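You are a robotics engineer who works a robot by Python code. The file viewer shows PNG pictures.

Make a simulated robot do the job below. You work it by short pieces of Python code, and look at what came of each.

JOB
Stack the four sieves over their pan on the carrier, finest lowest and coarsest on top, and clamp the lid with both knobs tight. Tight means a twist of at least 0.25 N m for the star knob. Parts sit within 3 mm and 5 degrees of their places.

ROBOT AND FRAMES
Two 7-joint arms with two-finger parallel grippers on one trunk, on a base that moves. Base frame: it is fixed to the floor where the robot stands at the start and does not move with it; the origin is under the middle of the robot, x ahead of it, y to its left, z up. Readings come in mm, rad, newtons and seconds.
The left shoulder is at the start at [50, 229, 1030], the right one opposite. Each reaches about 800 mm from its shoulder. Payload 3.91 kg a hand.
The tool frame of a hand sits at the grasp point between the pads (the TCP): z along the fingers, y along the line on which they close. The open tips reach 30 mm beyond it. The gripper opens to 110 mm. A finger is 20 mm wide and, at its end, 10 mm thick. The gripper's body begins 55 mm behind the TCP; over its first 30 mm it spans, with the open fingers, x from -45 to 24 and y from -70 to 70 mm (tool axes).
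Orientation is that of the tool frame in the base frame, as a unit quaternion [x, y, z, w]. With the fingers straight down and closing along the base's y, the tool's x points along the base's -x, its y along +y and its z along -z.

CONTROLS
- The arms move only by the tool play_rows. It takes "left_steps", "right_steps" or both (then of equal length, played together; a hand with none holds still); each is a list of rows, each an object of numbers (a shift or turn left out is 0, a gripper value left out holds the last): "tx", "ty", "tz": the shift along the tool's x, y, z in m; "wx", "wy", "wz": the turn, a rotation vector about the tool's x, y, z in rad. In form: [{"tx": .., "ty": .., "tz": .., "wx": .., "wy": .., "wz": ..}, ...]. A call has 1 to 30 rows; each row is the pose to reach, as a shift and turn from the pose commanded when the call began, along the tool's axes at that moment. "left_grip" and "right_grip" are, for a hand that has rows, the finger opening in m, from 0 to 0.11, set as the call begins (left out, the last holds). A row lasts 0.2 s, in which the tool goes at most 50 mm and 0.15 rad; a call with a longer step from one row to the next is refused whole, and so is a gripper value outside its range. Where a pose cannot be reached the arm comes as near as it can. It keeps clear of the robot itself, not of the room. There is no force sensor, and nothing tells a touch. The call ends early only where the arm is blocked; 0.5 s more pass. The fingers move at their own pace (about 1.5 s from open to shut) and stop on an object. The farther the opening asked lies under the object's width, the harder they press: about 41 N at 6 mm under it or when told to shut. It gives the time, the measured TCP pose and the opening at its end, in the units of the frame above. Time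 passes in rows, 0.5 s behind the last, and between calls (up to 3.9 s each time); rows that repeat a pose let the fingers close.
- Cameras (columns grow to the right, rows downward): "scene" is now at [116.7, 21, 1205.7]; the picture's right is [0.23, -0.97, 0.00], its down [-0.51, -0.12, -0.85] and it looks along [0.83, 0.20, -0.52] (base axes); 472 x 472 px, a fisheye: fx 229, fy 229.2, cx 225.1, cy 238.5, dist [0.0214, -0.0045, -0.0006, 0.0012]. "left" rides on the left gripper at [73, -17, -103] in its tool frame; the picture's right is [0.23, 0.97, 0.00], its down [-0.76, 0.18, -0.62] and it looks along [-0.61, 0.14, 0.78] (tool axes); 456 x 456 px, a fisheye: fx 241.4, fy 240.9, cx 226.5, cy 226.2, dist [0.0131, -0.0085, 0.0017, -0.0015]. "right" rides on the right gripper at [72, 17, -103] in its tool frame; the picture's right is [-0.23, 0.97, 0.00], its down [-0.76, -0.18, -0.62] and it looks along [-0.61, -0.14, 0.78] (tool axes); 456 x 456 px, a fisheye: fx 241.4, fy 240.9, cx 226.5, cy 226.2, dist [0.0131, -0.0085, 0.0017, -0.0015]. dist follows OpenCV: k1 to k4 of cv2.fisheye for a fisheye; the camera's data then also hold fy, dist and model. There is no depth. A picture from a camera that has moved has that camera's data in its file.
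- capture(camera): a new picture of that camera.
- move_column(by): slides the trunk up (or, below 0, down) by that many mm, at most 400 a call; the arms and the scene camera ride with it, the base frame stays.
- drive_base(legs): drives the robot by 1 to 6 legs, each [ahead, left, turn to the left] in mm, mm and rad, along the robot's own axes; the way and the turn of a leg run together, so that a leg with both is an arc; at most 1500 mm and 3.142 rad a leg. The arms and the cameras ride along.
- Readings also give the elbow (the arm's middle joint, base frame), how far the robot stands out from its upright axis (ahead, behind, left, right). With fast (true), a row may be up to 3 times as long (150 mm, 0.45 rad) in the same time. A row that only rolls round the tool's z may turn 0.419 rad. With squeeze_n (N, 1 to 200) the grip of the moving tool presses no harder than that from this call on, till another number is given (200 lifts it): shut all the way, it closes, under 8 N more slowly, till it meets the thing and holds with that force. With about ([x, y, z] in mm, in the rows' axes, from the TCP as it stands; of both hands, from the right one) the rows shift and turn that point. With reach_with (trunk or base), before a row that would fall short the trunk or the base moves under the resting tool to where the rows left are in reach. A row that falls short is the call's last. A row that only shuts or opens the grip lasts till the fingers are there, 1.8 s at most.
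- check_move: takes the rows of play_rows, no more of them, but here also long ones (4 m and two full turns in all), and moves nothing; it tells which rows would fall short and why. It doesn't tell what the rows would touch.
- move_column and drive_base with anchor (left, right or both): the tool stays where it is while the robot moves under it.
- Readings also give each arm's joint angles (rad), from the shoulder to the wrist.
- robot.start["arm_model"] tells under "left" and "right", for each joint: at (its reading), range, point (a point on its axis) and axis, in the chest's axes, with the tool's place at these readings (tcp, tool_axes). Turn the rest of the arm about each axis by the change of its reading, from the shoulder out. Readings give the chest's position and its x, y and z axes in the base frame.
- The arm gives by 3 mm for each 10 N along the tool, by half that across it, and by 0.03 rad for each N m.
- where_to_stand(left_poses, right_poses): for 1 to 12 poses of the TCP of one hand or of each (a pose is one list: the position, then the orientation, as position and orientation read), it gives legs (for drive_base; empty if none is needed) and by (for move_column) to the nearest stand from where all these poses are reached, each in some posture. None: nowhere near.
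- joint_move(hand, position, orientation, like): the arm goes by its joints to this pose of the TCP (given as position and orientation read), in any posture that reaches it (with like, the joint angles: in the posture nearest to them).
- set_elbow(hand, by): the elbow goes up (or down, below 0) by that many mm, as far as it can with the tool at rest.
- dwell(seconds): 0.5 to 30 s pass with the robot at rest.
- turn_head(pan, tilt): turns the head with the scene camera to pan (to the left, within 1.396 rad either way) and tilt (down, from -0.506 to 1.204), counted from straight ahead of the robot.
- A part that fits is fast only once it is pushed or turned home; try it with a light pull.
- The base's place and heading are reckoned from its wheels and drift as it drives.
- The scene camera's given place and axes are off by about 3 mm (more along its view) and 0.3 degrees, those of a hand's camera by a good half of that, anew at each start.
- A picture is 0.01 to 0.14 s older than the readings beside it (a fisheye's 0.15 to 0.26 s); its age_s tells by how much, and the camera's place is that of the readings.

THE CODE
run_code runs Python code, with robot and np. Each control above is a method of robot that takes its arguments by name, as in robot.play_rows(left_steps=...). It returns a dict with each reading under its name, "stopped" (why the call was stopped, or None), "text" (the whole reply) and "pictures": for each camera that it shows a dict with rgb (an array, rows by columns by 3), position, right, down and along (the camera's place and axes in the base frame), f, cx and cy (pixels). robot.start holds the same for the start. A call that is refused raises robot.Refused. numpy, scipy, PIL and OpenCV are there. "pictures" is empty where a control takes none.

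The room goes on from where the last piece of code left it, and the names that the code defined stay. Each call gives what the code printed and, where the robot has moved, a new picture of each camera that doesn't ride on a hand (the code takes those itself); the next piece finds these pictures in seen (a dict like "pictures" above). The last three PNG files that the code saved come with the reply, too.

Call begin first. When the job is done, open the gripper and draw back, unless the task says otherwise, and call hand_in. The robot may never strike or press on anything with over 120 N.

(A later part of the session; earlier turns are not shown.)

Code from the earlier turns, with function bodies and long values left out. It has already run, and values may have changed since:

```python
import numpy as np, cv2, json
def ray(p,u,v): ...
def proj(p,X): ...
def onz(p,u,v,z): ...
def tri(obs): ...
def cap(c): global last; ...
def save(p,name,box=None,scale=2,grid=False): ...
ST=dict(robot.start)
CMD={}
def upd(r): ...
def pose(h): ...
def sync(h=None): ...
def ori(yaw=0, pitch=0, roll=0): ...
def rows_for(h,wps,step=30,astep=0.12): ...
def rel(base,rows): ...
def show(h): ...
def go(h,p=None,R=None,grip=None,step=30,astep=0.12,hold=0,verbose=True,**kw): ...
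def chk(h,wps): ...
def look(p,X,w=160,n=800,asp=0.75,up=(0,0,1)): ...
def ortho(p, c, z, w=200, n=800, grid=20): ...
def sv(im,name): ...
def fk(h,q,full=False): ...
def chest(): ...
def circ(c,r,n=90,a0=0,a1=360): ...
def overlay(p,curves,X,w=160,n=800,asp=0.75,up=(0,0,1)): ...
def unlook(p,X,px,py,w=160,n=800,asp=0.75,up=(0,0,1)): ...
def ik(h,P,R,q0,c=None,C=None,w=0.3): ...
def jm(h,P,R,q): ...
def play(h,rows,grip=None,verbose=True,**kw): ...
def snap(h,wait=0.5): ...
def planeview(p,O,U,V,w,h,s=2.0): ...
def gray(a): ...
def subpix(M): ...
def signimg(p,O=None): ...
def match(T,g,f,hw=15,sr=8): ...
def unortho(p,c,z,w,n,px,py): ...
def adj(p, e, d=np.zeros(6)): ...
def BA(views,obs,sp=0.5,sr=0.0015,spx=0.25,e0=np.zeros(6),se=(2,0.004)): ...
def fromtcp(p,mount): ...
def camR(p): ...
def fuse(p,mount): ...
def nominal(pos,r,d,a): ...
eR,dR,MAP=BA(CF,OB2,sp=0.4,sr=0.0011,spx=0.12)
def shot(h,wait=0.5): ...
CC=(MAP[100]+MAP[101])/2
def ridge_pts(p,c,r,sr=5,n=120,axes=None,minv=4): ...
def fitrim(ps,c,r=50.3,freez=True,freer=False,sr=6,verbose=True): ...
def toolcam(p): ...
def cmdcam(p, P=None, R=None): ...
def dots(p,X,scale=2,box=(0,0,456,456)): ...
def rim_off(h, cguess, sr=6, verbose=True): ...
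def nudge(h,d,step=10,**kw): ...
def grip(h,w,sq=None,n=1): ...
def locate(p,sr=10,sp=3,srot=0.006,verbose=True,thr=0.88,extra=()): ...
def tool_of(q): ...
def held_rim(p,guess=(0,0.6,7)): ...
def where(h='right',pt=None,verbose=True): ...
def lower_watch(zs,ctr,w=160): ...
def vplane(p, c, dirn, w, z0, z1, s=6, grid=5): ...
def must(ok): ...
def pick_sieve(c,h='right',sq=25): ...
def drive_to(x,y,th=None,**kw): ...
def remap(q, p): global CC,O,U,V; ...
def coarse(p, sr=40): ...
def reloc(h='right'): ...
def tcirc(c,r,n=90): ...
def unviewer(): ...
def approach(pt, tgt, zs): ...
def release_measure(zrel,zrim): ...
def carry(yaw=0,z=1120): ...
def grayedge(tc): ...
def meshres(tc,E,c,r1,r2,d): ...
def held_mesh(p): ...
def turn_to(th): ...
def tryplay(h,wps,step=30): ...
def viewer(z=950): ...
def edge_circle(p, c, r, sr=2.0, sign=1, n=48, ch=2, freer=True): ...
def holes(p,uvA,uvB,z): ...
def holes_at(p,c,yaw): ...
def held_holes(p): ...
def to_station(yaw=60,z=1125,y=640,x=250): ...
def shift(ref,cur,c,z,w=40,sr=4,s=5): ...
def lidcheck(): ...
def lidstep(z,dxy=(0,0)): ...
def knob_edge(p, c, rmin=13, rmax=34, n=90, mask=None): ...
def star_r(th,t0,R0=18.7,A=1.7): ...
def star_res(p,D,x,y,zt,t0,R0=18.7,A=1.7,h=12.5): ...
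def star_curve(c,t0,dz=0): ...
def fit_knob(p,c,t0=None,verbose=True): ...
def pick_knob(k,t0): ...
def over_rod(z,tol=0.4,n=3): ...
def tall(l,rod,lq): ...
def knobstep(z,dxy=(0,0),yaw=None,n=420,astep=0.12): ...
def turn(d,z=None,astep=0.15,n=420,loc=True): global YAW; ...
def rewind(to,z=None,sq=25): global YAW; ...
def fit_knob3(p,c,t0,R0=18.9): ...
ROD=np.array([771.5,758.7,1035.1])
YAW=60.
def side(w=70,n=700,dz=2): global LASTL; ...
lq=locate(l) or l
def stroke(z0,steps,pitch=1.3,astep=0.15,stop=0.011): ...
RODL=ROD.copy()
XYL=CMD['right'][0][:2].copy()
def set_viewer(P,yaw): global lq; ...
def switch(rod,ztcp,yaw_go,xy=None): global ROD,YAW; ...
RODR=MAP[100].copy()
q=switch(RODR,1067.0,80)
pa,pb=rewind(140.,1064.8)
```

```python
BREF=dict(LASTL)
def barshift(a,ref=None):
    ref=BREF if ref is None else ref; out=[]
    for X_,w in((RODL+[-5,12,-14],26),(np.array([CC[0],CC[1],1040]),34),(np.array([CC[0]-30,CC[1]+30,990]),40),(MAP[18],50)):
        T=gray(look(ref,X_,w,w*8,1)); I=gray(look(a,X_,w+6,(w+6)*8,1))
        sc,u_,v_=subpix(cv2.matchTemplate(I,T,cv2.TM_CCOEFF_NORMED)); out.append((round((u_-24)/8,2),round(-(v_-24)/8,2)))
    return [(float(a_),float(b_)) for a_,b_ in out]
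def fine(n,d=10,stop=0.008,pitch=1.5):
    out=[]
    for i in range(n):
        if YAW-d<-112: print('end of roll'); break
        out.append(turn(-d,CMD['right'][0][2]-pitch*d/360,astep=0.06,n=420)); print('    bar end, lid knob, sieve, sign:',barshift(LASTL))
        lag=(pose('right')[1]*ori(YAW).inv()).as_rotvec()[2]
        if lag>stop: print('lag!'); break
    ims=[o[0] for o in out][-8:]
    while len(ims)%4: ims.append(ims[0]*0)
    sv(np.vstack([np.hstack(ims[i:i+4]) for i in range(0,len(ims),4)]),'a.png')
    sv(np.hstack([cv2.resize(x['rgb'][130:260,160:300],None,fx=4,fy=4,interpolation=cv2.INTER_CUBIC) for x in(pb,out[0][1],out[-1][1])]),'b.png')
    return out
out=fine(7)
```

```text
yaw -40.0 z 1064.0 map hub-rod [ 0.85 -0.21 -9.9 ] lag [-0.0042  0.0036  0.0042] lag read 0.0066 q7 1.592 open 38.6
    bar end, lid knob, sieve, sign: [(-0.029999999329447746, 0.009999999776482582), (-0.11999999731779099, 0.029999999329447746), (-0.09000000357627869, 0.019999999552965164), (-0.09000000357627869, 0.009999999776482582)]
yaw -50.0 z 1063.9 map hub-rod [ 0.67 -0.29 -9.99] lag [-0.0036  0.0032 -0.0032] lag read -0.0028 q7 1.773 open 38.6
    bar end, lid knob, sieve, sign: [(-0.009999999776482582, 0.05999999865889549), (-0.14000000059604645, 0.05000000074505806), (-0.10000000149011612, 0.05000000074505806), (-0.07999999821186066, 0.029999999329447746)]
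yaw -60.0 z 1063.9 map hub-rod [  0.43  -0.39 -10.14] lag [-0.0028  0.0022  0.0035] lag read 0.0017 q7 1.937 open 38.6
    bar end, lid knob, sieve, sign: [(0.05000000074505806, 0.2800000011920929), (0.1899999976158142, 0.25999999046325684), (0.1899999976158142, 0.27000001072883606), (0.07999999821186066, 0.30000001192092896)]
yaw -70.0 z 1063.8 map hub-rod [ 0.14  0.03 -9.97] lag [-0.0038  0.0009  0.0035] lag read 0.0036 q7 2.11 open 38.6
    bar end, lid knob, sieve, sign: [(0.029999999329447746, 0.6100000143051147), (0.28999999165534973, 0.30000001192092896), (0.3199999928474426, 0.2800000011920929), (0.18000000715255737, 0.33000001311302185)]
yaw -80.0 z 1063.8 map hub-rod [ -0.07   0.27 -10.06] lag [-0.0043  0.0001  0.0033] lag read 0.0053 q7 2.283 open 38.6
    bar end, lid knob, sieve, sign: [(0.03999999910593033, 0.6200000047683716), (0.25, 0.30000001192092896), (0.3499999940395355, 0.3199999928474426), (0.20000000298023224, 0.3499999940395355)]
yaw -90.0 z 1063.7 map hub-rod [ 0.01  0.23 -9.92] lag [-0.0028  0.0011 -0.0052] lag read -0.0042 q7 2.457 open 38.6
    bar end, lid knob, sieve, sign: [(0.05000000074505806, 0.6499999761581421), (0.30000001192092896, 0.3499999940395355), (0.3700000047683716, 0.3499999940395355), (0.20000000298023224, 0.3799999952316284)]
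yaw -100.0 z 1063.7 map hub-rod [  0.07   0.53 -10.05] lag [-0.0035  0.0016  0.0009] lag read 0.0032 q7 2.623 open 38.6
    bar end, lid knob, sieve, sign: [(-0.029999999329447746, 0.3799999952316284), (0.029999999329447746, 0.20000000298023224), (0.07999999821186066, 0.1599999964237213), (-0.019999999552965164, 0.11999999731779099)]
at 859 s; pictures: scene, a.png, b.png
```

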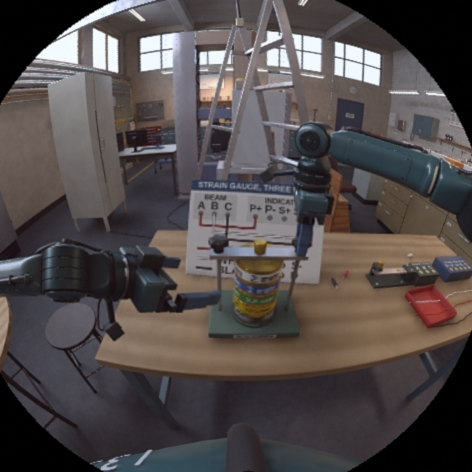

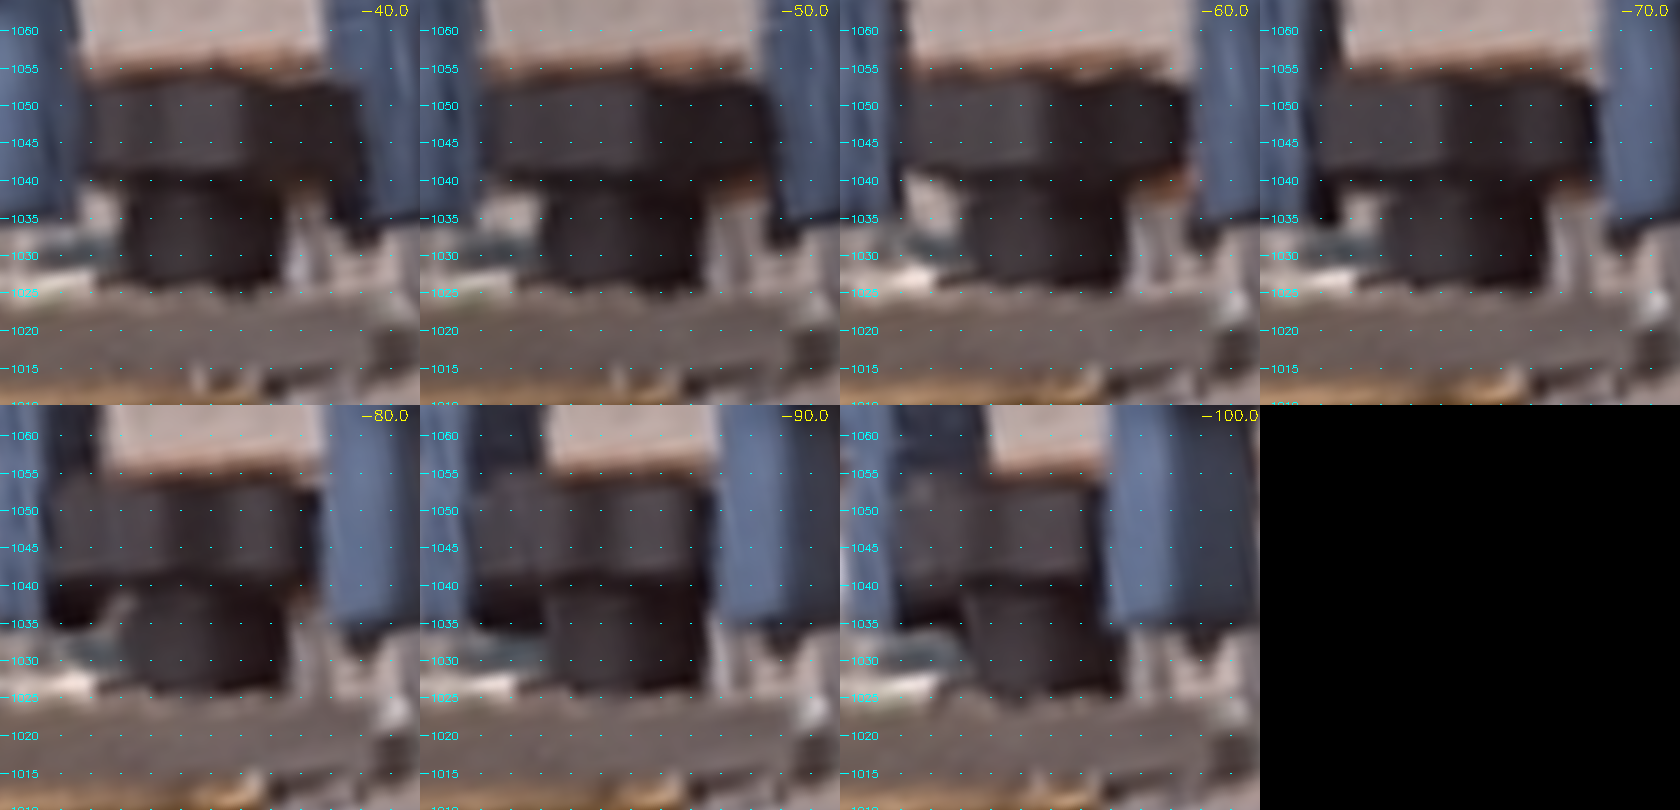

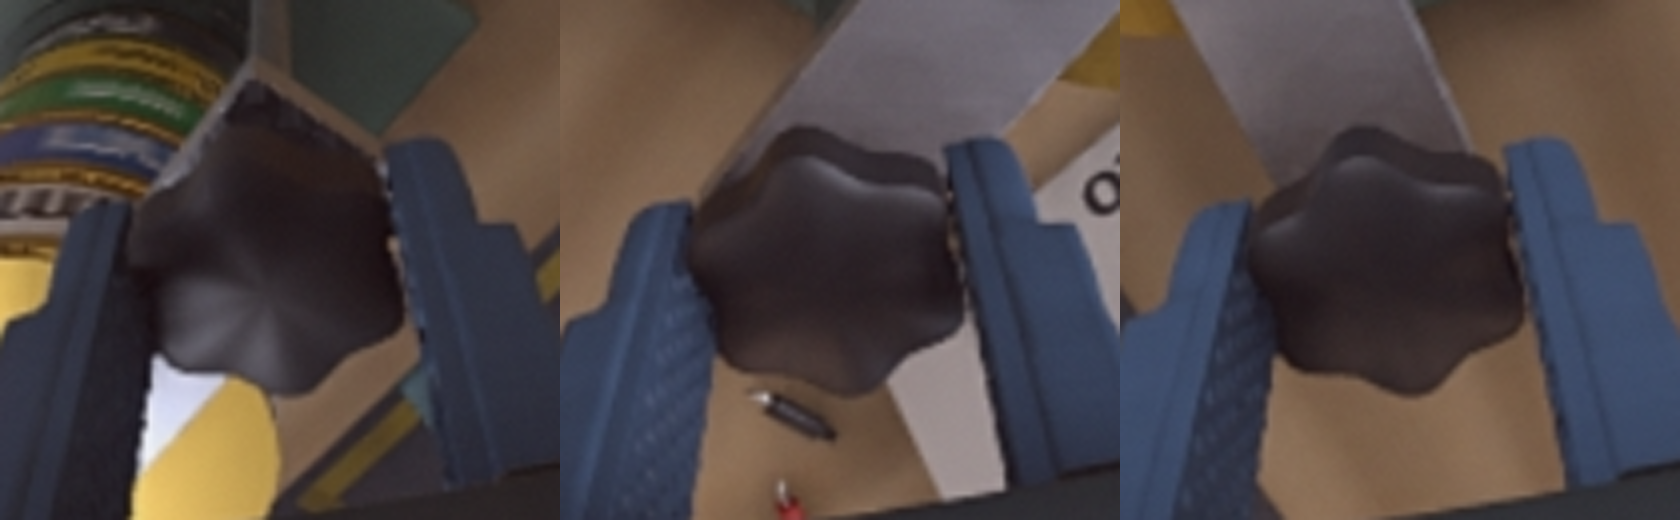

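```python
XYR=CMD['right'][0][:2].copy()
grip('right',60,None,2); must(nudge('right',[0,0,20],step=10))
set_viewer([RODL[0]-100,RODL[1]+125,1038],-48)
must(nudge('right',[0,0,-0.01]))
q=switch(RODL,1064.6,80,XYL)
k,t0=fit_knob(q,[RODL[0],RODL[1],1052.8])
pa,pb=rewind(140.)
l=shot('left',0); a=dict(lq); a['rgb']=l['rgb']; BREF=a
out=stroke(1064.5,[40,30,30,20],1.5,0.1,stop=0.008); print(barshift(LASTL))
```

```text
opening 60.6 t 859.5
left pos [ 671.3  885.5 1038.1] err [-0.2  1.8  0.1] roterr [-0.003 -0.002 -0.001] open 110.1 q [1.625, 1.396, -1.566, 2.407, 1.335, -0.579, 0.332] elb [386.9, 1252.1, 1124.5] chest [259.9, 722.3, 1119.1] t 861.8
locate n 10 rms 0.22 d [0.75 1.03 1.24] [-5.4 -0.4  2.9]
opening 60.6 t 863.1
locate n 23 rms 0.11 d [0.87 0.89 0.24] [ 1.3 -0.7 -1.8]
held [ 0.1  0.8 39. ] in map [ 772.05  758.82 1052.09] minus centre [-0.8  85.75] tilt [ 0.0002 -0.0005 -0.0034]
e [0.55109958 0.12120007]
locate n 20 rms 0.12 d [0.35 0.32 0.88] [-0.3 -0.2 -1. ]
held [ 0.1  0.8 39. ] in map [ 771.44  758.61 1025.98] minus centre [-1.41 85.54] tilt [ 0.0003 -0.0003 -0.0035]
hub-rod [-0.06 -0.09 -9.12]
knob [ 772.11  759.34 1052.8 ] lobe az 19.2 R0 19.01 med 0.16
opening 56.5 t 874.3
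opening 38.8 t 878.1
right pos [ 771.9  756.2 1064.3] err [ 0.4 -0.4 -0.3] roterr [-0.003 -0.001 -0.   ] open 38.8 q [1.833, -0.003, -1.527, 1.026, 1.777, -1.742, -1.398] elb [607.3, 512.2, 1200.3] chest [260.6, 722.9, 1119.6] t 878.6
yaw 100.0 z 1064.3 map hub-rod [ 0.23 -0.92 -8.23] lag [ 0.0021  0.0015 -0.0064] lag read -0.006 q7 -0.696 open 38.8
yaw 70.0 z 1064.2 map hub-rod [ 0.11 -0.13 -8.63] lag [ 0.0009  0.0002 -0.0045] lag read -0.0063 q7 -0.178 open 38.8
yaw 40.0 z 1064.1 map hub-rod [ 0.29  0.7  -9.35] lag [-0.0003 -0.0021 -0.0063] lag read -0.0021 q7 0.339 open 38.8
yaw 20.0 z 1064.0 map hub-rod [-0.34 -0.55 -8.35] lag [ 0.0032 -0.0012  0.001 ] lag read 0.0006 q7 0.684 open 38.8
[(-0.2199999988079071, -0.3799999952316284), (0.09000000357627869, -0.03999999910593033), (-0.27000001072883606, -0.05999999865889549), (-0.019999999552965164, -0.009999999776482582)]
at 886 s; pictures: scene, a.png, b.png
```

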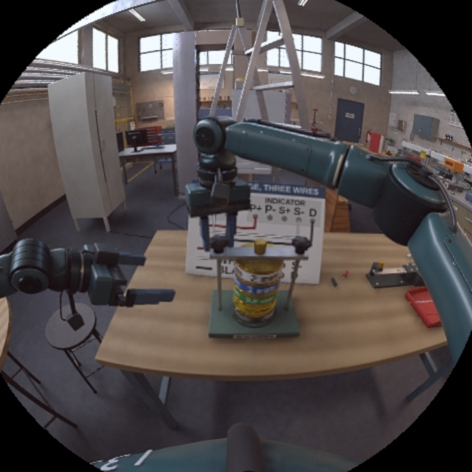

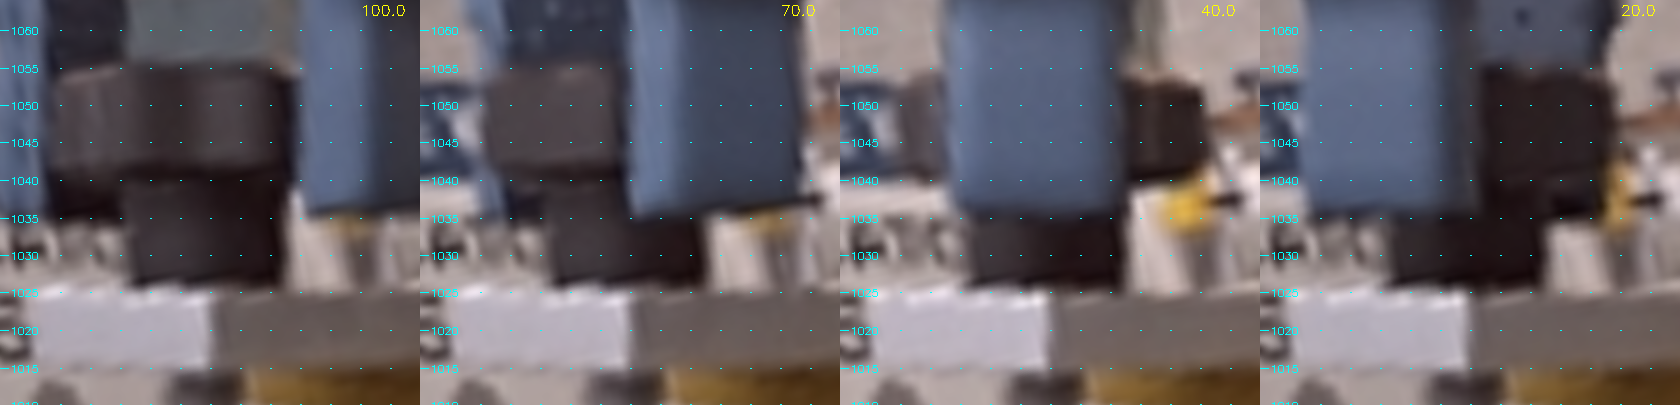

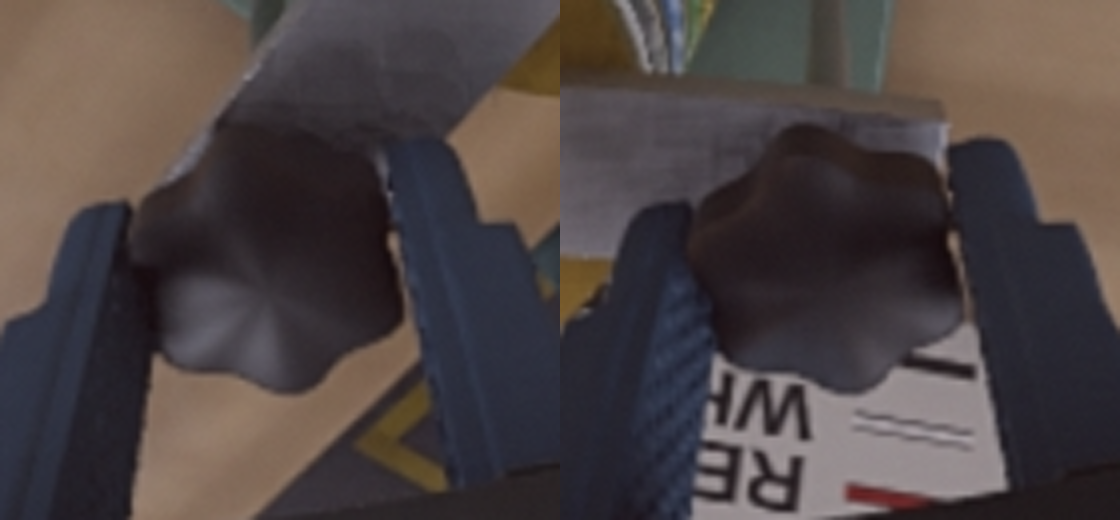

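```python
out=fine(12,10,stop=0.012)
```

```text
yaw 10.0 z 1064.0 map hub-rod [-0.27 -0.33 -8.37] lag [ 0.0034 -0.0022  0.0007] lag read -0.0003 q7 0.855 open 38.8
    bar end, lid knob, sieve, sign: [(-0.2199999988079071, -0.3799999952316284), (0.1899999976158142, -0.019999999552965164), (-0.27000001072883606, -0.03999999910593033), (0.009999999776482582, 0.029999999329447746)]
yaw 0.0 z 1063.9 map hub-rod [ 0.58 -0.13 -8.52] lag [ 0.0026 -0.0009  0.0023] lag read 0.002 q7 1.028 open 38.8
    bar end, lid knob, sieve, sign: [(-0.27000001072883606, -0.36000001430511475), (0.18000000715255737, -0.07999999821186066), (-0.3799999952316284, -0.07999999821186066), (-0.05000000074505806, -0.03999999910593033)]
locate: only 2
yaw -10.0 z 1063.9 read hub-rod [-0.22 -1.13 -8.99] lag [ 0.001  -0.0024  0.0053] lag read 0.0063 q7 1.199 open 38.8
    bar end, lid knob, sieve, sign: [(-0.05000000074505806, -0.4099999964237213), (0.5099999904632568, -0.15000000596046448), (-0.14000000059604645, -0.05999999865889549), (0.20999999344348907, 0.029999999329447746)]
yaw -20.0 z 1063.8 map hub-rod [ 1.26 -1.33 -9.19] lag [ 0.0047 -0.0004  0.0069] lag read 0.0033 q7 1.365 open 38.8
    bar end, lid knob, sieve, sign: [(-0.27000001072883606, -0.41999998688697815), (-0.07999999821186066, -0.10000000149011612), (-0.3700000047683716, -0.14000000059604645), (-0.03999999910593033, -0.05000000074505806)]
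yaw -30.0 z 1063.8 map hub-rod [ 0.92 -0.92 -9.19] lag [ 0.0027 -0.0011  0.0056] lag read 0.006 q7 1.538 open 38.8
    bar end, lid knob, sieve, sign: [(-0.2800000011920929, -0.4300000071525574), (-0.20000000298023224, -0.15000000596046448), (-0.38999998569488525, -0.12999999523162842), (-0.009999999776482582, -0.029999999329447746)]
yaw -40.0 z 1063.7 map hub-rod [ 1.11 -0.6  -9.52] lag [ 0.0006 -0.0012  0.0073] lag read 0.0066 q7 1.71 open 38.8
    bar end, lid knob, sieve, sign: [(-0.2800000011920929, -0.4000000059604645), (-0.38999998569488525, -0.14000000059604645), (-0.3499999940395355, -0.10000000149011612), (0.009999999776482582, 0.029999999329447746)]
yaw -50.0 z 1063.7 map hub-rod [ 1.48 -1.02 -9.9 ] lag [ 0.0011 -0.0007  0.0075] lag read 0.0053 q7 1.88 open 38.8
    bar end, lid knob, sieve, sign: [(-0.28999999165534973, -0.38999998569488525), (-0.25999999046325684, -0.10999999940395355), (-0.38999998569488525, -0.07999999821186066), (0.0, 0.05999999865889549)]
yaw -60.0 z 1063.7 map hub-rod [ 1.29 -1.11 -9.95] lag [ 0.0007 -0.0013  0.0059] lag read 0.0027 q7 2.054 open 38.8
    bar end, lid knob, sieve, sign: [(-0.23999999463558197, -0.46000000834465027), (-0.27000001072883606, -0.09000000357627869), (-0.38999998569488525, -0.12999999523162842), (0.0, 0.019999999552965164)]
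yaw -70.0 z 1063.6 map hub-rod [ 0.92 -0.17 -9.81] lag [-0.0026 -0.0019  0.0021] lag read 0.0019 q7 2.229 open 38.8
    bar end, lid knob, sieve, sign: [(-0.25999999046325684, -0.5), (-0.1599999964237213, -0.10999999940395355), (-0.4099999964237213, -0.1599999964237213), (-0.019999999552965164, -0.0)]
yaw -80.0 z 1063.6 map hub-rod [  1.04  -0.34 -10.08] lag [-0.0023 -0.0015  0.0033] lag read 0.0024 q7 2.391 open 38.8
    bar end, lid knob, sieve, sign: [(-0.20999999344348907, -0.6600000262260437), (0.009999999776482582, -0.1599999964237213), (-0.41999998688697815, -0.20999999344348907), (-0.029999999329447746, -0.029999999329447746)]
yaw -90.0 z 1063.5 map hub-rod [  1.04  -0.14 -10.12] lag [-0.003  -0.0011  0.0056] lag read 0.0057 q7 2.56 open 38.8
    bar end, lid knob, sieve, sign: [(-0.23000000417232513, -0.5600000023841858), (-0.05999999865889549, -0.09000000357627869), (-0.4000000059604645, -0.17000000178813934), (0.0, 0.029999999329447746)]
yaw -100.0 z 1063.5 map hub-rod [  0.75   0.05 -10.07] lag [-0.0039 -0.0019  0.0097] lag read 0.0088 q7 2.73 open 38.8
    bar end, lid knob, sieve, sign: [(-0.23999999463558197, -0.5899999737739563), (-0.029999999329447746, -0.10999999940395355), (-0.4000000059604645, -0.17000000178813934), (0.009999999776482582, 0.029999999329447746)]
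at 903 s; pictures: scene, a.png, b.png
```

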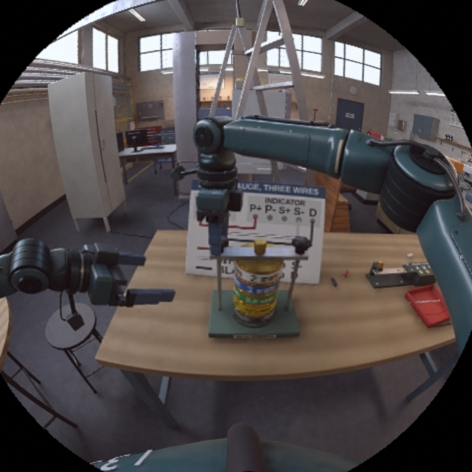

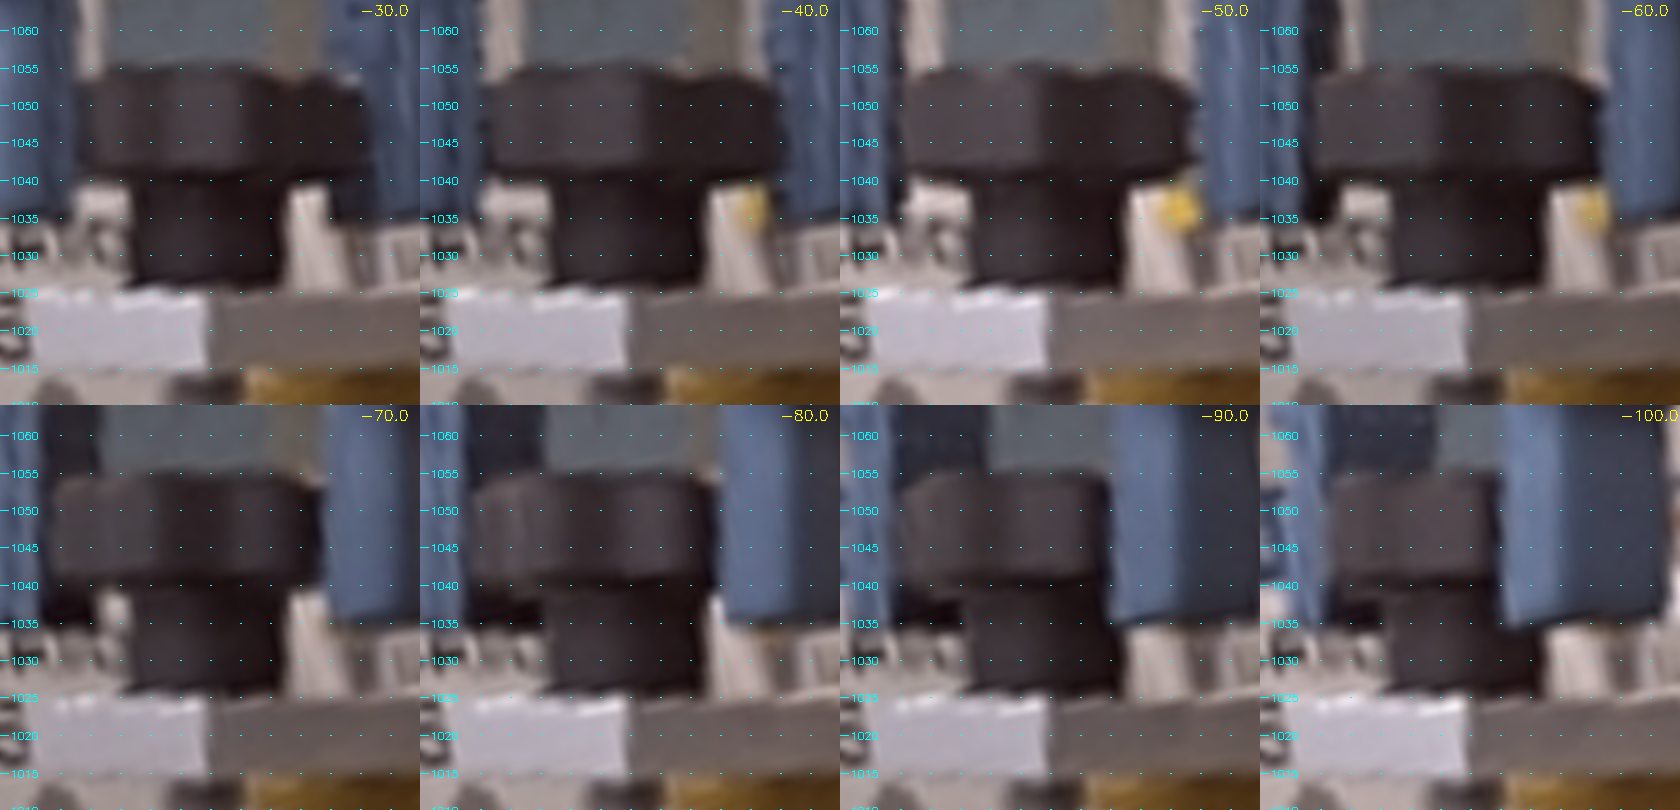

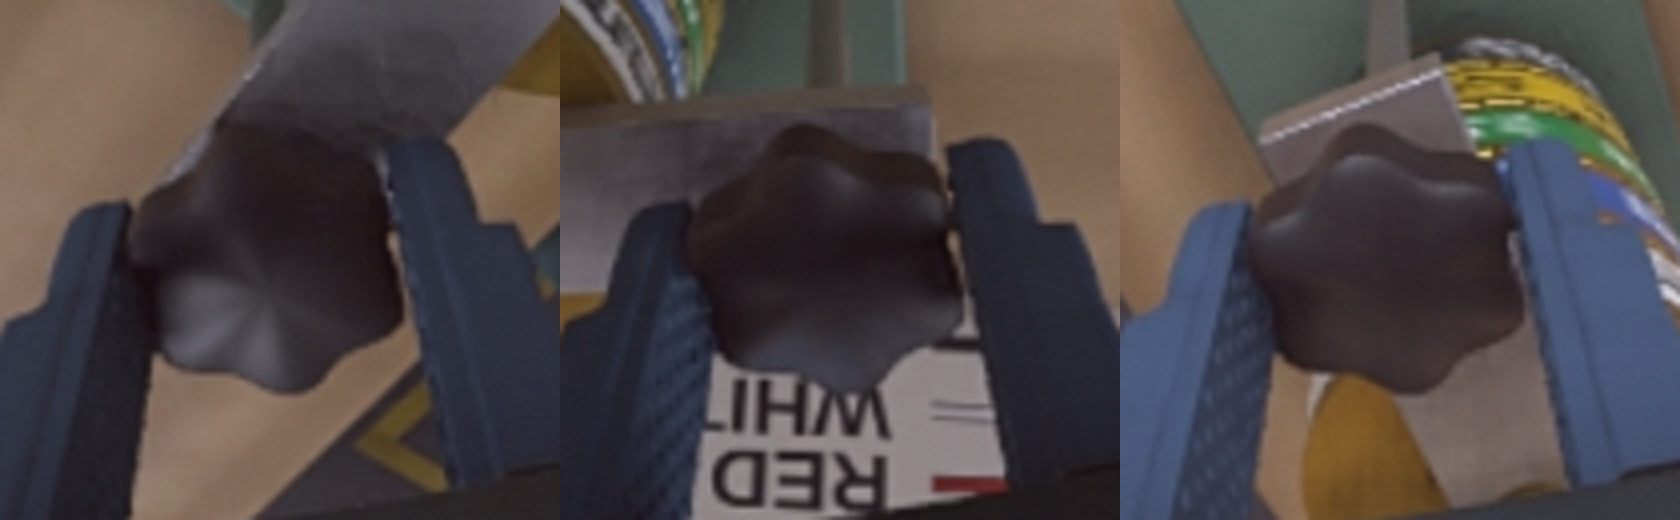

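```python
def yaw_now():
    p=shot('right'); q=locate(p,verbose=False); P,R=tool_of(q or p); return (R*ori(YAW).inv()).as_rotvec()[2],(pose('right')[1]*ori(YAW).inv()).as_rotvec()[2],ST['right_joint angles'][6],q or p
def springback():
    a=yaw_now(); grip('right',60,None,2); b=yaw_now()
    print('lag held',round(a[0],4),round(a[1],4),a[2],'open',round(b[0],4),round(b[1],4),b[2],'twist about',round((a[0]-b[0])/0.03,2),'N m'); return b[3]
q=springback(); fit_knob(q,[ROD[0],ROD[1],1052.3])
must(nudge('right',[0,0,20],step=10))
q=switch(RODR,1064.0,80,XYR); k,t0=fit_knob(q,[RODR[0],RODR[1],1052.3])
set_viewer([CC[0]-103,CC[1]+137,1037],-47)
l=shot('left',0); a=dict(lq); a['rgb']=l['rgb']; BREF=a
grip('right',0,25,5); pb=shot('right'); print(yaw_now()[:3])
out=fine(6,10,stop=0.014)
```

```text
opening 59.8 t 904.7
lag held 0.0064 0.006 2.731 open -0.0036 -0.0024 2.74 twist about 0.33 N m
knob [ 772.01  758.85 1052.3 ] lobe az 19.9 R0 18.8 med 0.22
opening 59.8 t 906.5
locate n 18 rms 0.2 d [ 0.74 -0.55  0.03] [ 0.6  0.6 -1. ]
held [ 0.1  0.8 39. ] in map [ 774.22  588.23 1052.26] minus centre [  1.37 -84.84] tilt [-0.      0.002  -0.0039]
e [0.39002465 0.40957416]
locate n 17 rms 0.06 d [ 0.1  -0.46 -0.05] [ 1.2 -1.   0.2]
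held [ 0.1  0.8 39. ] in map [ 773.31  587.53 1025.7 ] minus centre [  0.46 -85.54] tilt [ 0.0011  0.0014 -0.0022]
hub-rod [-0.51 -0.29 -9.49]
knob [ 774.13  587.85 1052.3 ] lobe az 20.3 R0 18.85 med 0.18
left pos [ 670.5  810.2 1038.5] err [0.6 0.1 1.5] roterr [-0.004  0.003 -0.002] open 110.1 q [1.585, 1.107, -1.532, 2.442, 0.923, -0.745, 0.829] elb [468.0, 1218.4, 1123.0] chest [259.5, 722.2, 1121.6] t 918.8
locate n 14 rms 0.17 d [0.69 0.   0.56] [-3.2 -1.4  5.2]
opening 38.4 t 921.6
(np.float64(-0.0019495383059083776), np.float64(-0.0024345759040865543), -0.482)
yaw 70.0 z 1064.0 map hub-rod [-0.05 -0.03 -9.21] lag [0.0008 0.0006 0.0089] lag read 0.0081 q7 -0.318 open 38.4
    bar end, lid knob, sieve, sign: [(0.07999999821186066, 0.019999999552965164), (0.10999999940395355, 0.0), (0.17000000178813934, 0.03999999910593033), (0.10999999940395355, 0.05000000074505806)]
yaw 60.0 z 1063.9 map hub-rod [ 0.07 -0.   -9.13] lag [0.0013 0.001  0.0082] lag read 0.009 q7 -0.145 open 38.3
    bar end, lid knob, sieve, sign: [(0.2800000011920929, 0.07999999821186066), (0.3199999928474426, 0.05000000074505806), (0.3799999952316284, 0.09000000357627869), (0.3100000023841858, 0.03999999910593033)]
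yaw 50.0 z 1063.9 map hub-rod [ 0.06 -0.01 -9.29] lag [0.0014 0.0003 0.0086] lag read 0.0099 q7 0.03 open 38.3
    bar end, lid knob, sieve, sign: [(0.07000000029802322, 0.07000000029802322), (0.07999999821186066, 0.029999999329447746), (0.12999999523162842, 0.07000000029802322), (0.07999999821186066, 0.03999999910593033)]
yaw 40.0 z 1063.8 map hub-rod [ 0.25  0.11 -9.36] lag [ 0.0025 -0.0002  0.0076] lag read 0.0061 q7 0.195 open 38.3
    bar end, lid knob, sieve, sign: [(0.33000001311302185, 0.14000000059604645), (0.3100000023841858, 0.09000000357627869), (0.47999998927116394, 0.15000000596046448), (0.25999999046325684, 0.18000000715255737)]
locate: only 3
yaw 30.0 z 1063.8 read hub-rod [-0.26 -0.77 -8.91] lag [0.002  0.0008 0.0027] lag read 0.0022 q7 0.372 open 38.2
    bar end, lid knob, sieve, sign: [(0.07999999821186066, 0.09000000357627869), (0.10999999940395355, 0.0), (0.17000000178813934, 0.05999999865889549), (0.07999999821186066, 0.05999999865889549)]
locate: only 2
yaw 20.0 z 1063.7 read hub-rod [ 0.16  0.03 -9.87] lag [ 0.0009 -0.0009  0.0115] lag read 0.0108 q7 0.538 open 38.2
    bar end, lid knob, sieve, sign: [(0.14000000059604645, 0.10999999940395355), (0.1899999976158142, 0.029999999329447746), (0.20999999344348907, 0.11999999731779099), (0.10999999940395355, 0.17000000178813934)]
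at 931 s; pictures: scene, a.png, b.png
```

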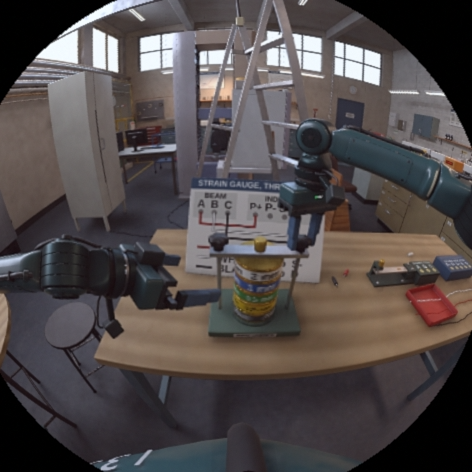

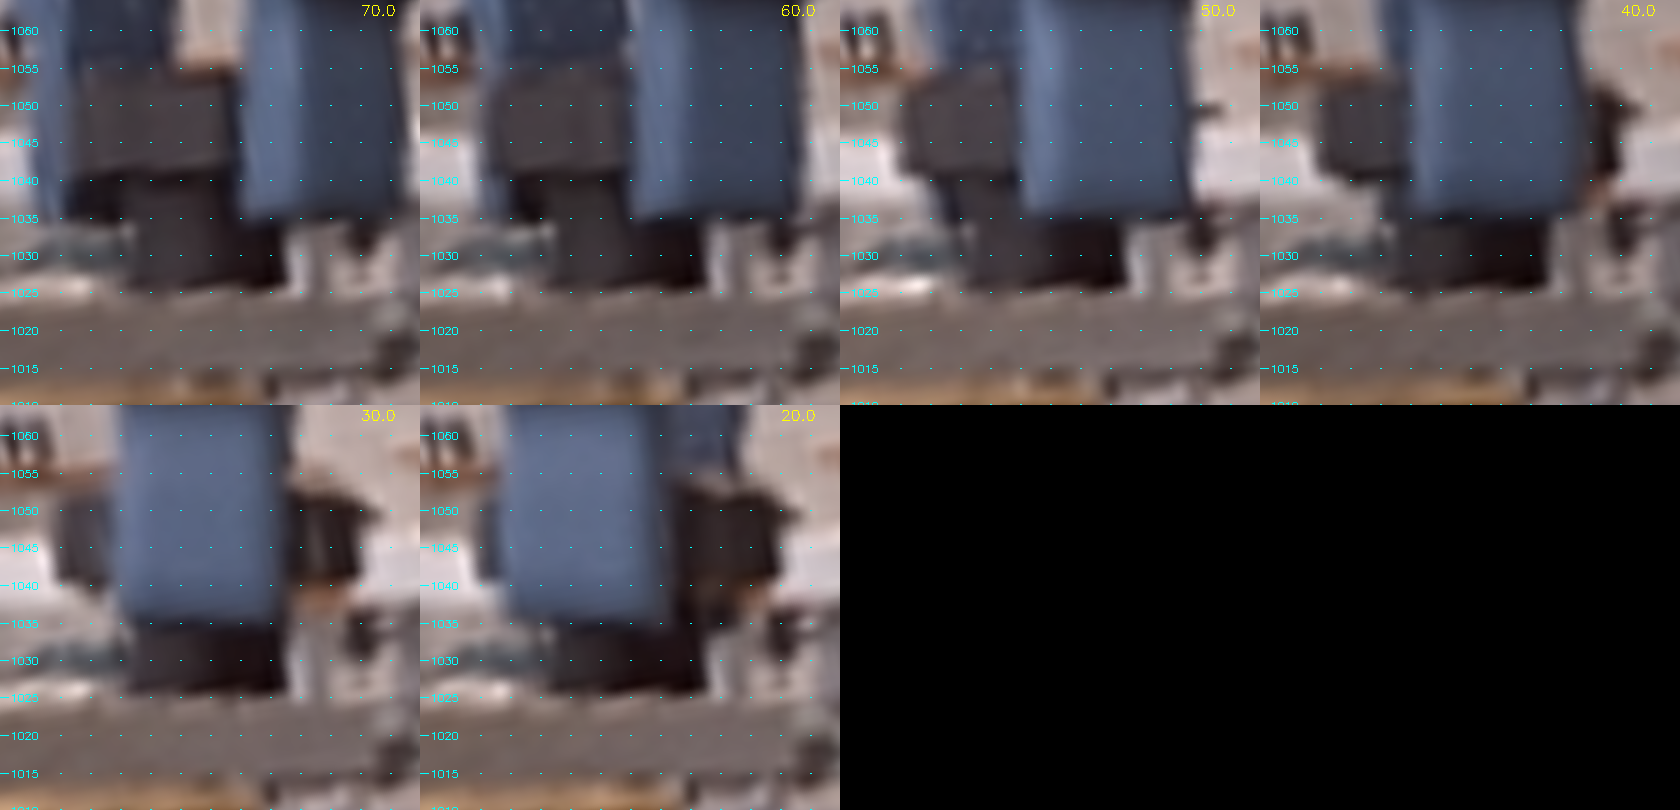

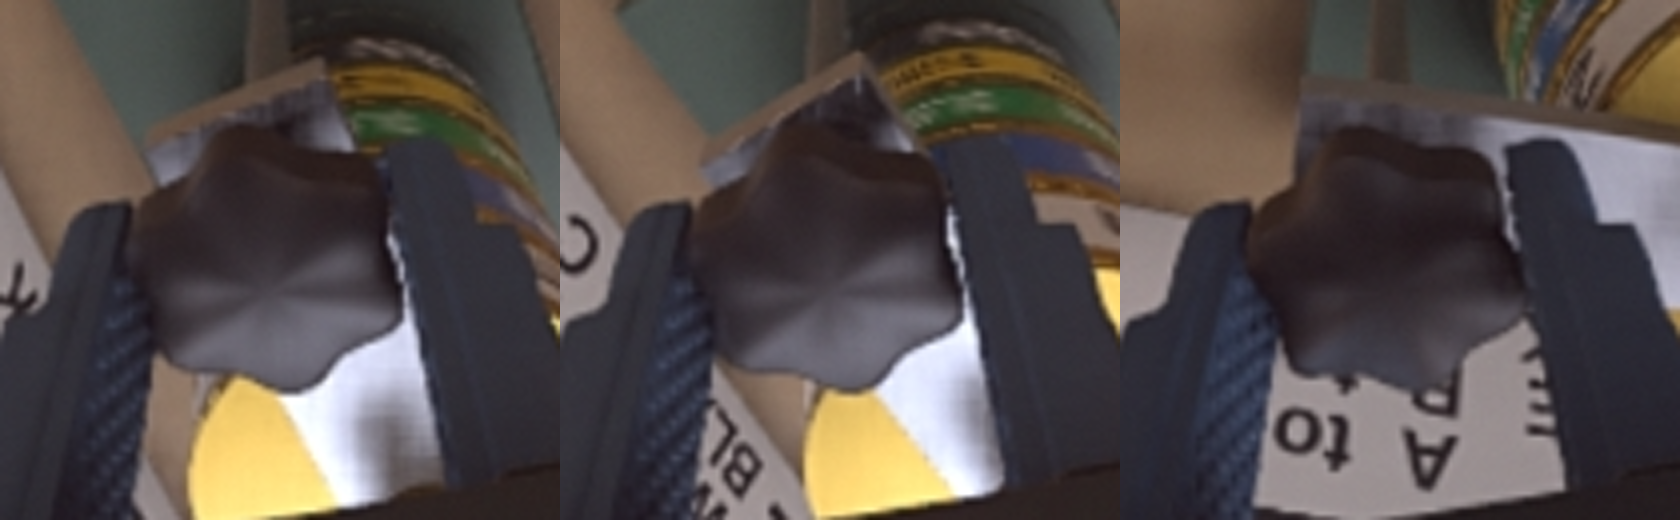

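```python
def knob_angle(q,c,t0=None): return fit_knob(q,c,t0,verbose=False)[1]
grip('right',60,None,2); q=shot('right'); aR0=knob_angle(q,[RODR[0],RODR[1],1052.2]); print('lobe az',aR0)
y0=60+aR0 if aR0>10 else 120+aR0
pa,pb=rewind(float(round(y0,1)),1064.0,sq=35); print(yaw_now()[:3])
out=fine(4,10,stop=0.03,pitch=0.7)
q=springback(); aR1=knob_angle(q,[RODR[0],RODR[1],1052.1]); print('lobe az',aR1,'knob turned',(aR0-aR1)%60,'of 40')
```

```text
opening 60.1 t 932.0
lobe az 24.94585918568926
opening 56.1 t 933.3
opening 38.7 t 936.8
right pos [ 773.4  587.5 1065.5] err [-0.3  1.   1.5] roterr [-0.003  0.     0.003] open 38.7 q [1.895, 0.48, -1.613, 1.379, 1.838, -1.73, -0.572] elb [575.7, 366.4, 1202.4] chest [260.2, 721.6, 1111.9] t 937.3
(np.float64(-0.0025264525483240526), np.float64(-0.0029262226711645003), -0.572)
yaw 74.9 z 1064.0 map hub-rod [-0.26 -0.57 -8.44] lag [0.0033 0.0011 0.0119] lag read 0.0097 q7 -0.41 open 38.7
    bar end, lid knob, sieve, sign: [(0.05999999865889549, 0.029999999329447746), (0.05000000074505806, -0.07000000029802322), (0.10999999940395355, 0.019999999552965164), (0.07999999821186066, -0.03999999910593033)]
yaw 64.9 z 1064.0 map hub-rod [-0.83  0.06 -8.35] lag [ 0.002  -0.001   0.0125] lag read 0.0106 q7 -0.241 open 38.7
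    bar end, lid knob, sieve, sign: [(0.07000000029802322, 0.07999999821186066), (0.09000000357627869, -0.019999999552965164), (0.10000000149011612, 0.05000000074505806), (0.09000000357627869, 0.019999999552965164)]
yaw 54.900000000000006 z 1063.9 map hub-rod [-0.17 -0.06 -8.47] lag [0.0037 0.001  0.0138] lag read 0.0138 q7 -0.068 open 38.7
    bar end, lid knob, sieve, sign: [(-0.03999999910593033, -0.07000000029802322), (-0.07000000029802322, -0.20000000298023224), (-0.12999999523162842, -0.10999999940395355), (-0.029999999329447746, -0.23999999463558197)]
yaw 44.900000000000006 z 1063.9 map hub-rod [-0.33  0.12 -8.74] lag [0.004  0.0001 0.0141] lag read 0.0156 q7 0.105 open 38.7
    bar end, lid knob, sieve, sign: [(-0.029999999329447746, -0.05999999865889549), (-0.05000000074505806, -0.18000000715255737), (-0.12999999523162842, -0.10000000149011612), (-0.019999999552965164, -0.20999999344348907)]
opening 60.4 t 944.5
lag held 0.0087 0.0085 0.108 open -0.0006 0.0004 0.115 twist about 0.31 N m
lobe az 44.58347139476656 knob turned 40.362387790922696 of 40
at 945 s; pictures: scene, a.png, b.png
```

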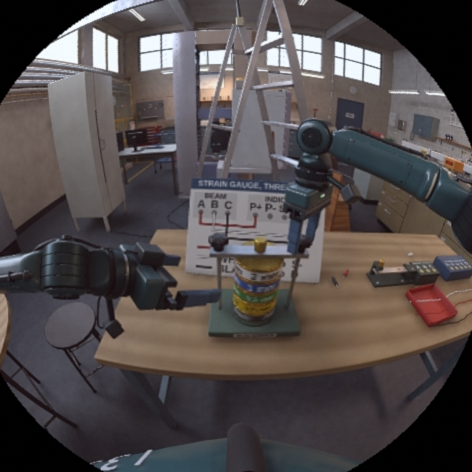

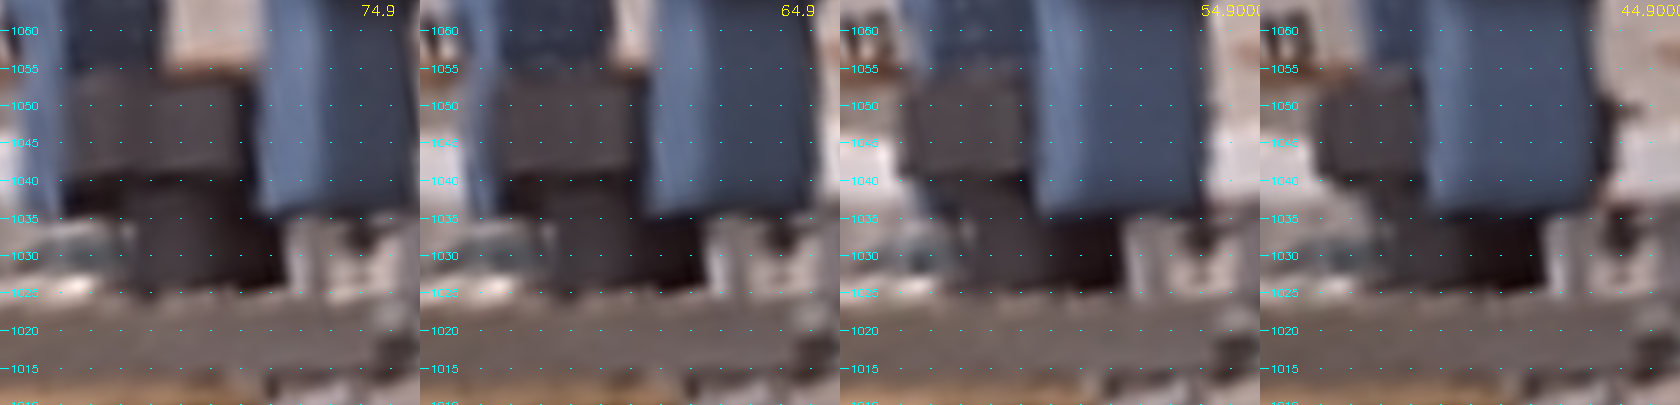

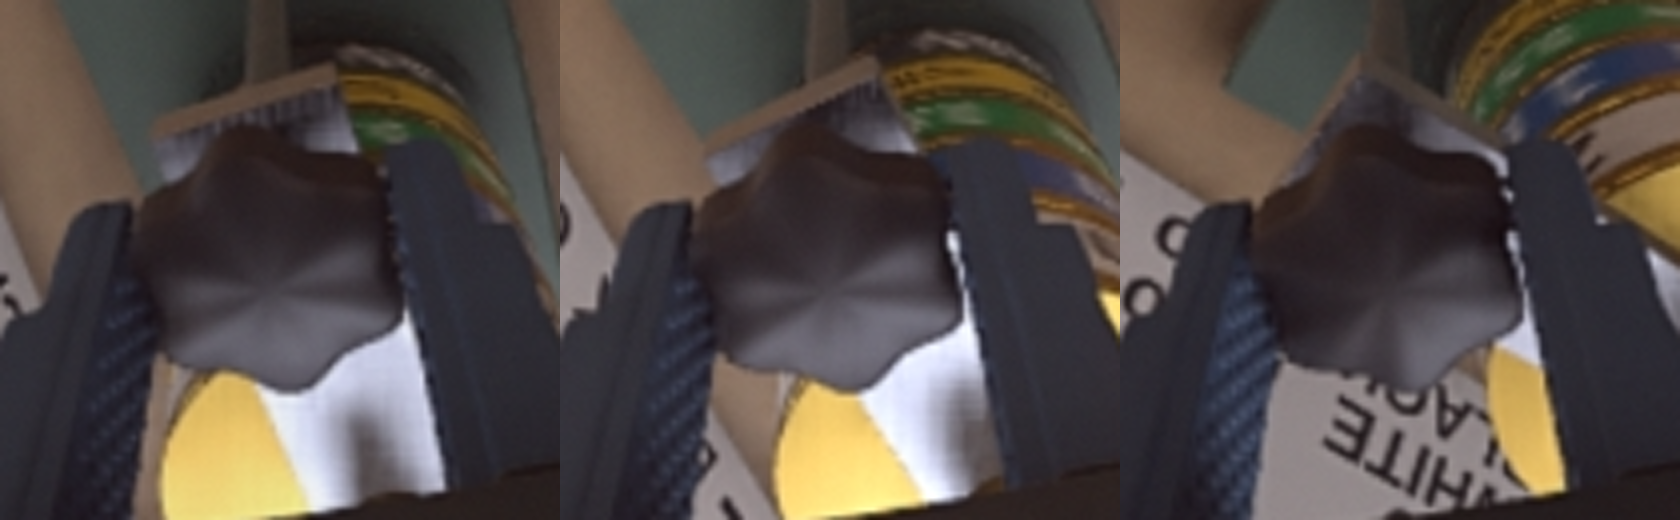

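```python
XYR=CMD['right'][0][:2].copy()
must(nudge('right',[0,0,20],step=10))
set_viewer([RODL[0]-100,RODL[1]+125,1038],-48)
q=switch(RODL,1063.8,80,XYL); aL0=knob_angle(q,[RODL[0],RODL[1],1052.1]); print('lobe az',aL0)
l=shot('left',0); a=dict(lq); a['rgb']=l['rgb']; BREF=a
pa,pb=rewind(float(round(120+aL0 if aL0<15 else 60+aL0,1)),sq=35); print(yaw_now()[:3])
out=fine(5,10,stop=0.02,pitch=0.7); nL=10*len(out)
q=springback(); aL1=knob_angle(q,[RODL[0],RODL[1],1052.0]); print('lobe az',aL1,'knob turned',(aL0-aL1)%60,'of',nL)
```

```text
left pos [ 671.8  884.5 1036.7] err [ 0.3  0.8 -1.3] roterr [-0.     0.001 -0.   ] open 110.1 q [1.674, 1.393, -1.6, 2.405, 1.349, -0.585, 0.332] elb [385.8, 1253.5, 1120.7] chest [261.2, 722.7, 1113.6] t 947.2
locate n 13 rms 0.2 d [0.31 0.52 1.56] [-4.   0.7  4.6]
opening 60.4 t 948.2
locate n 23 rms 0.11 d [-0.14  0.7   0.31] [-0.2 -0.2 -1.2]
held [ 0.1  0.8 39. ] in map [ 772.79  757.65 1051.79] minus centre [-6.000e-02  8.457e+01] tilt [ 0.0001 -0.0002 -0.0041]
e [ 1.29053885 -1.05295309]
locate n 20 rms 0.12 d [0.46 1.16 0.45] [-0.5 -0.2 -0.6]
held [ 0.1  0.8 39. ] in map [ 771.07  759.64 1026.37] minus centre [-1.78 86.56] tilt [ 0.0001  0.0001 -0.0039]
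hub-rod [-0.43  0.94 -8.73]
lobe az 19.672589983880723
opening 56.1 t 957.6
opening 38.4 t 960.2
right pos [ 771.5  758.1 1065. ] err [0.8 0.3 1.2] roterr [ 0.001 -0.002 -0.001] open 38.4 q [1.894, -0.009, -1.614, 1.018, 1.871, -1.698, -0.361] elb [601.3, 513.0, 1213.4] chest [259.4, 721.1, 1113.5] t 960.7
(np.float64(0.0009997882170287807), np.float64(0.0012671201270331937), -0.361)
yaw 69.7 z 1063.8 map hub-rod [ 0.69  1.52 -8.7 ] lag [ 0.0013 -0.0043  0.0222] lag read 0.0233 q7 -0.208 open 38.4
    bar end, lid knob, sieve, sign: [(0.41999998688697815, 0.1899999976158142), (0.17000000178813934, 0.25999999046325684), (0.44999998807907104, 0.23999999463558197), (0.23000000417232513, 0.4399999976158142)]
lag!
opening 59.5 t 963.9
lag held 0.0218 0.0233 -0.208 open -0.0038 -0.0039 -0.18 twist about 0.86 N m
lobe az 13.877774753029538 knob turned 5.794815230851185 of 10
at 964 s; pictures: scene, a.png, b.png
```

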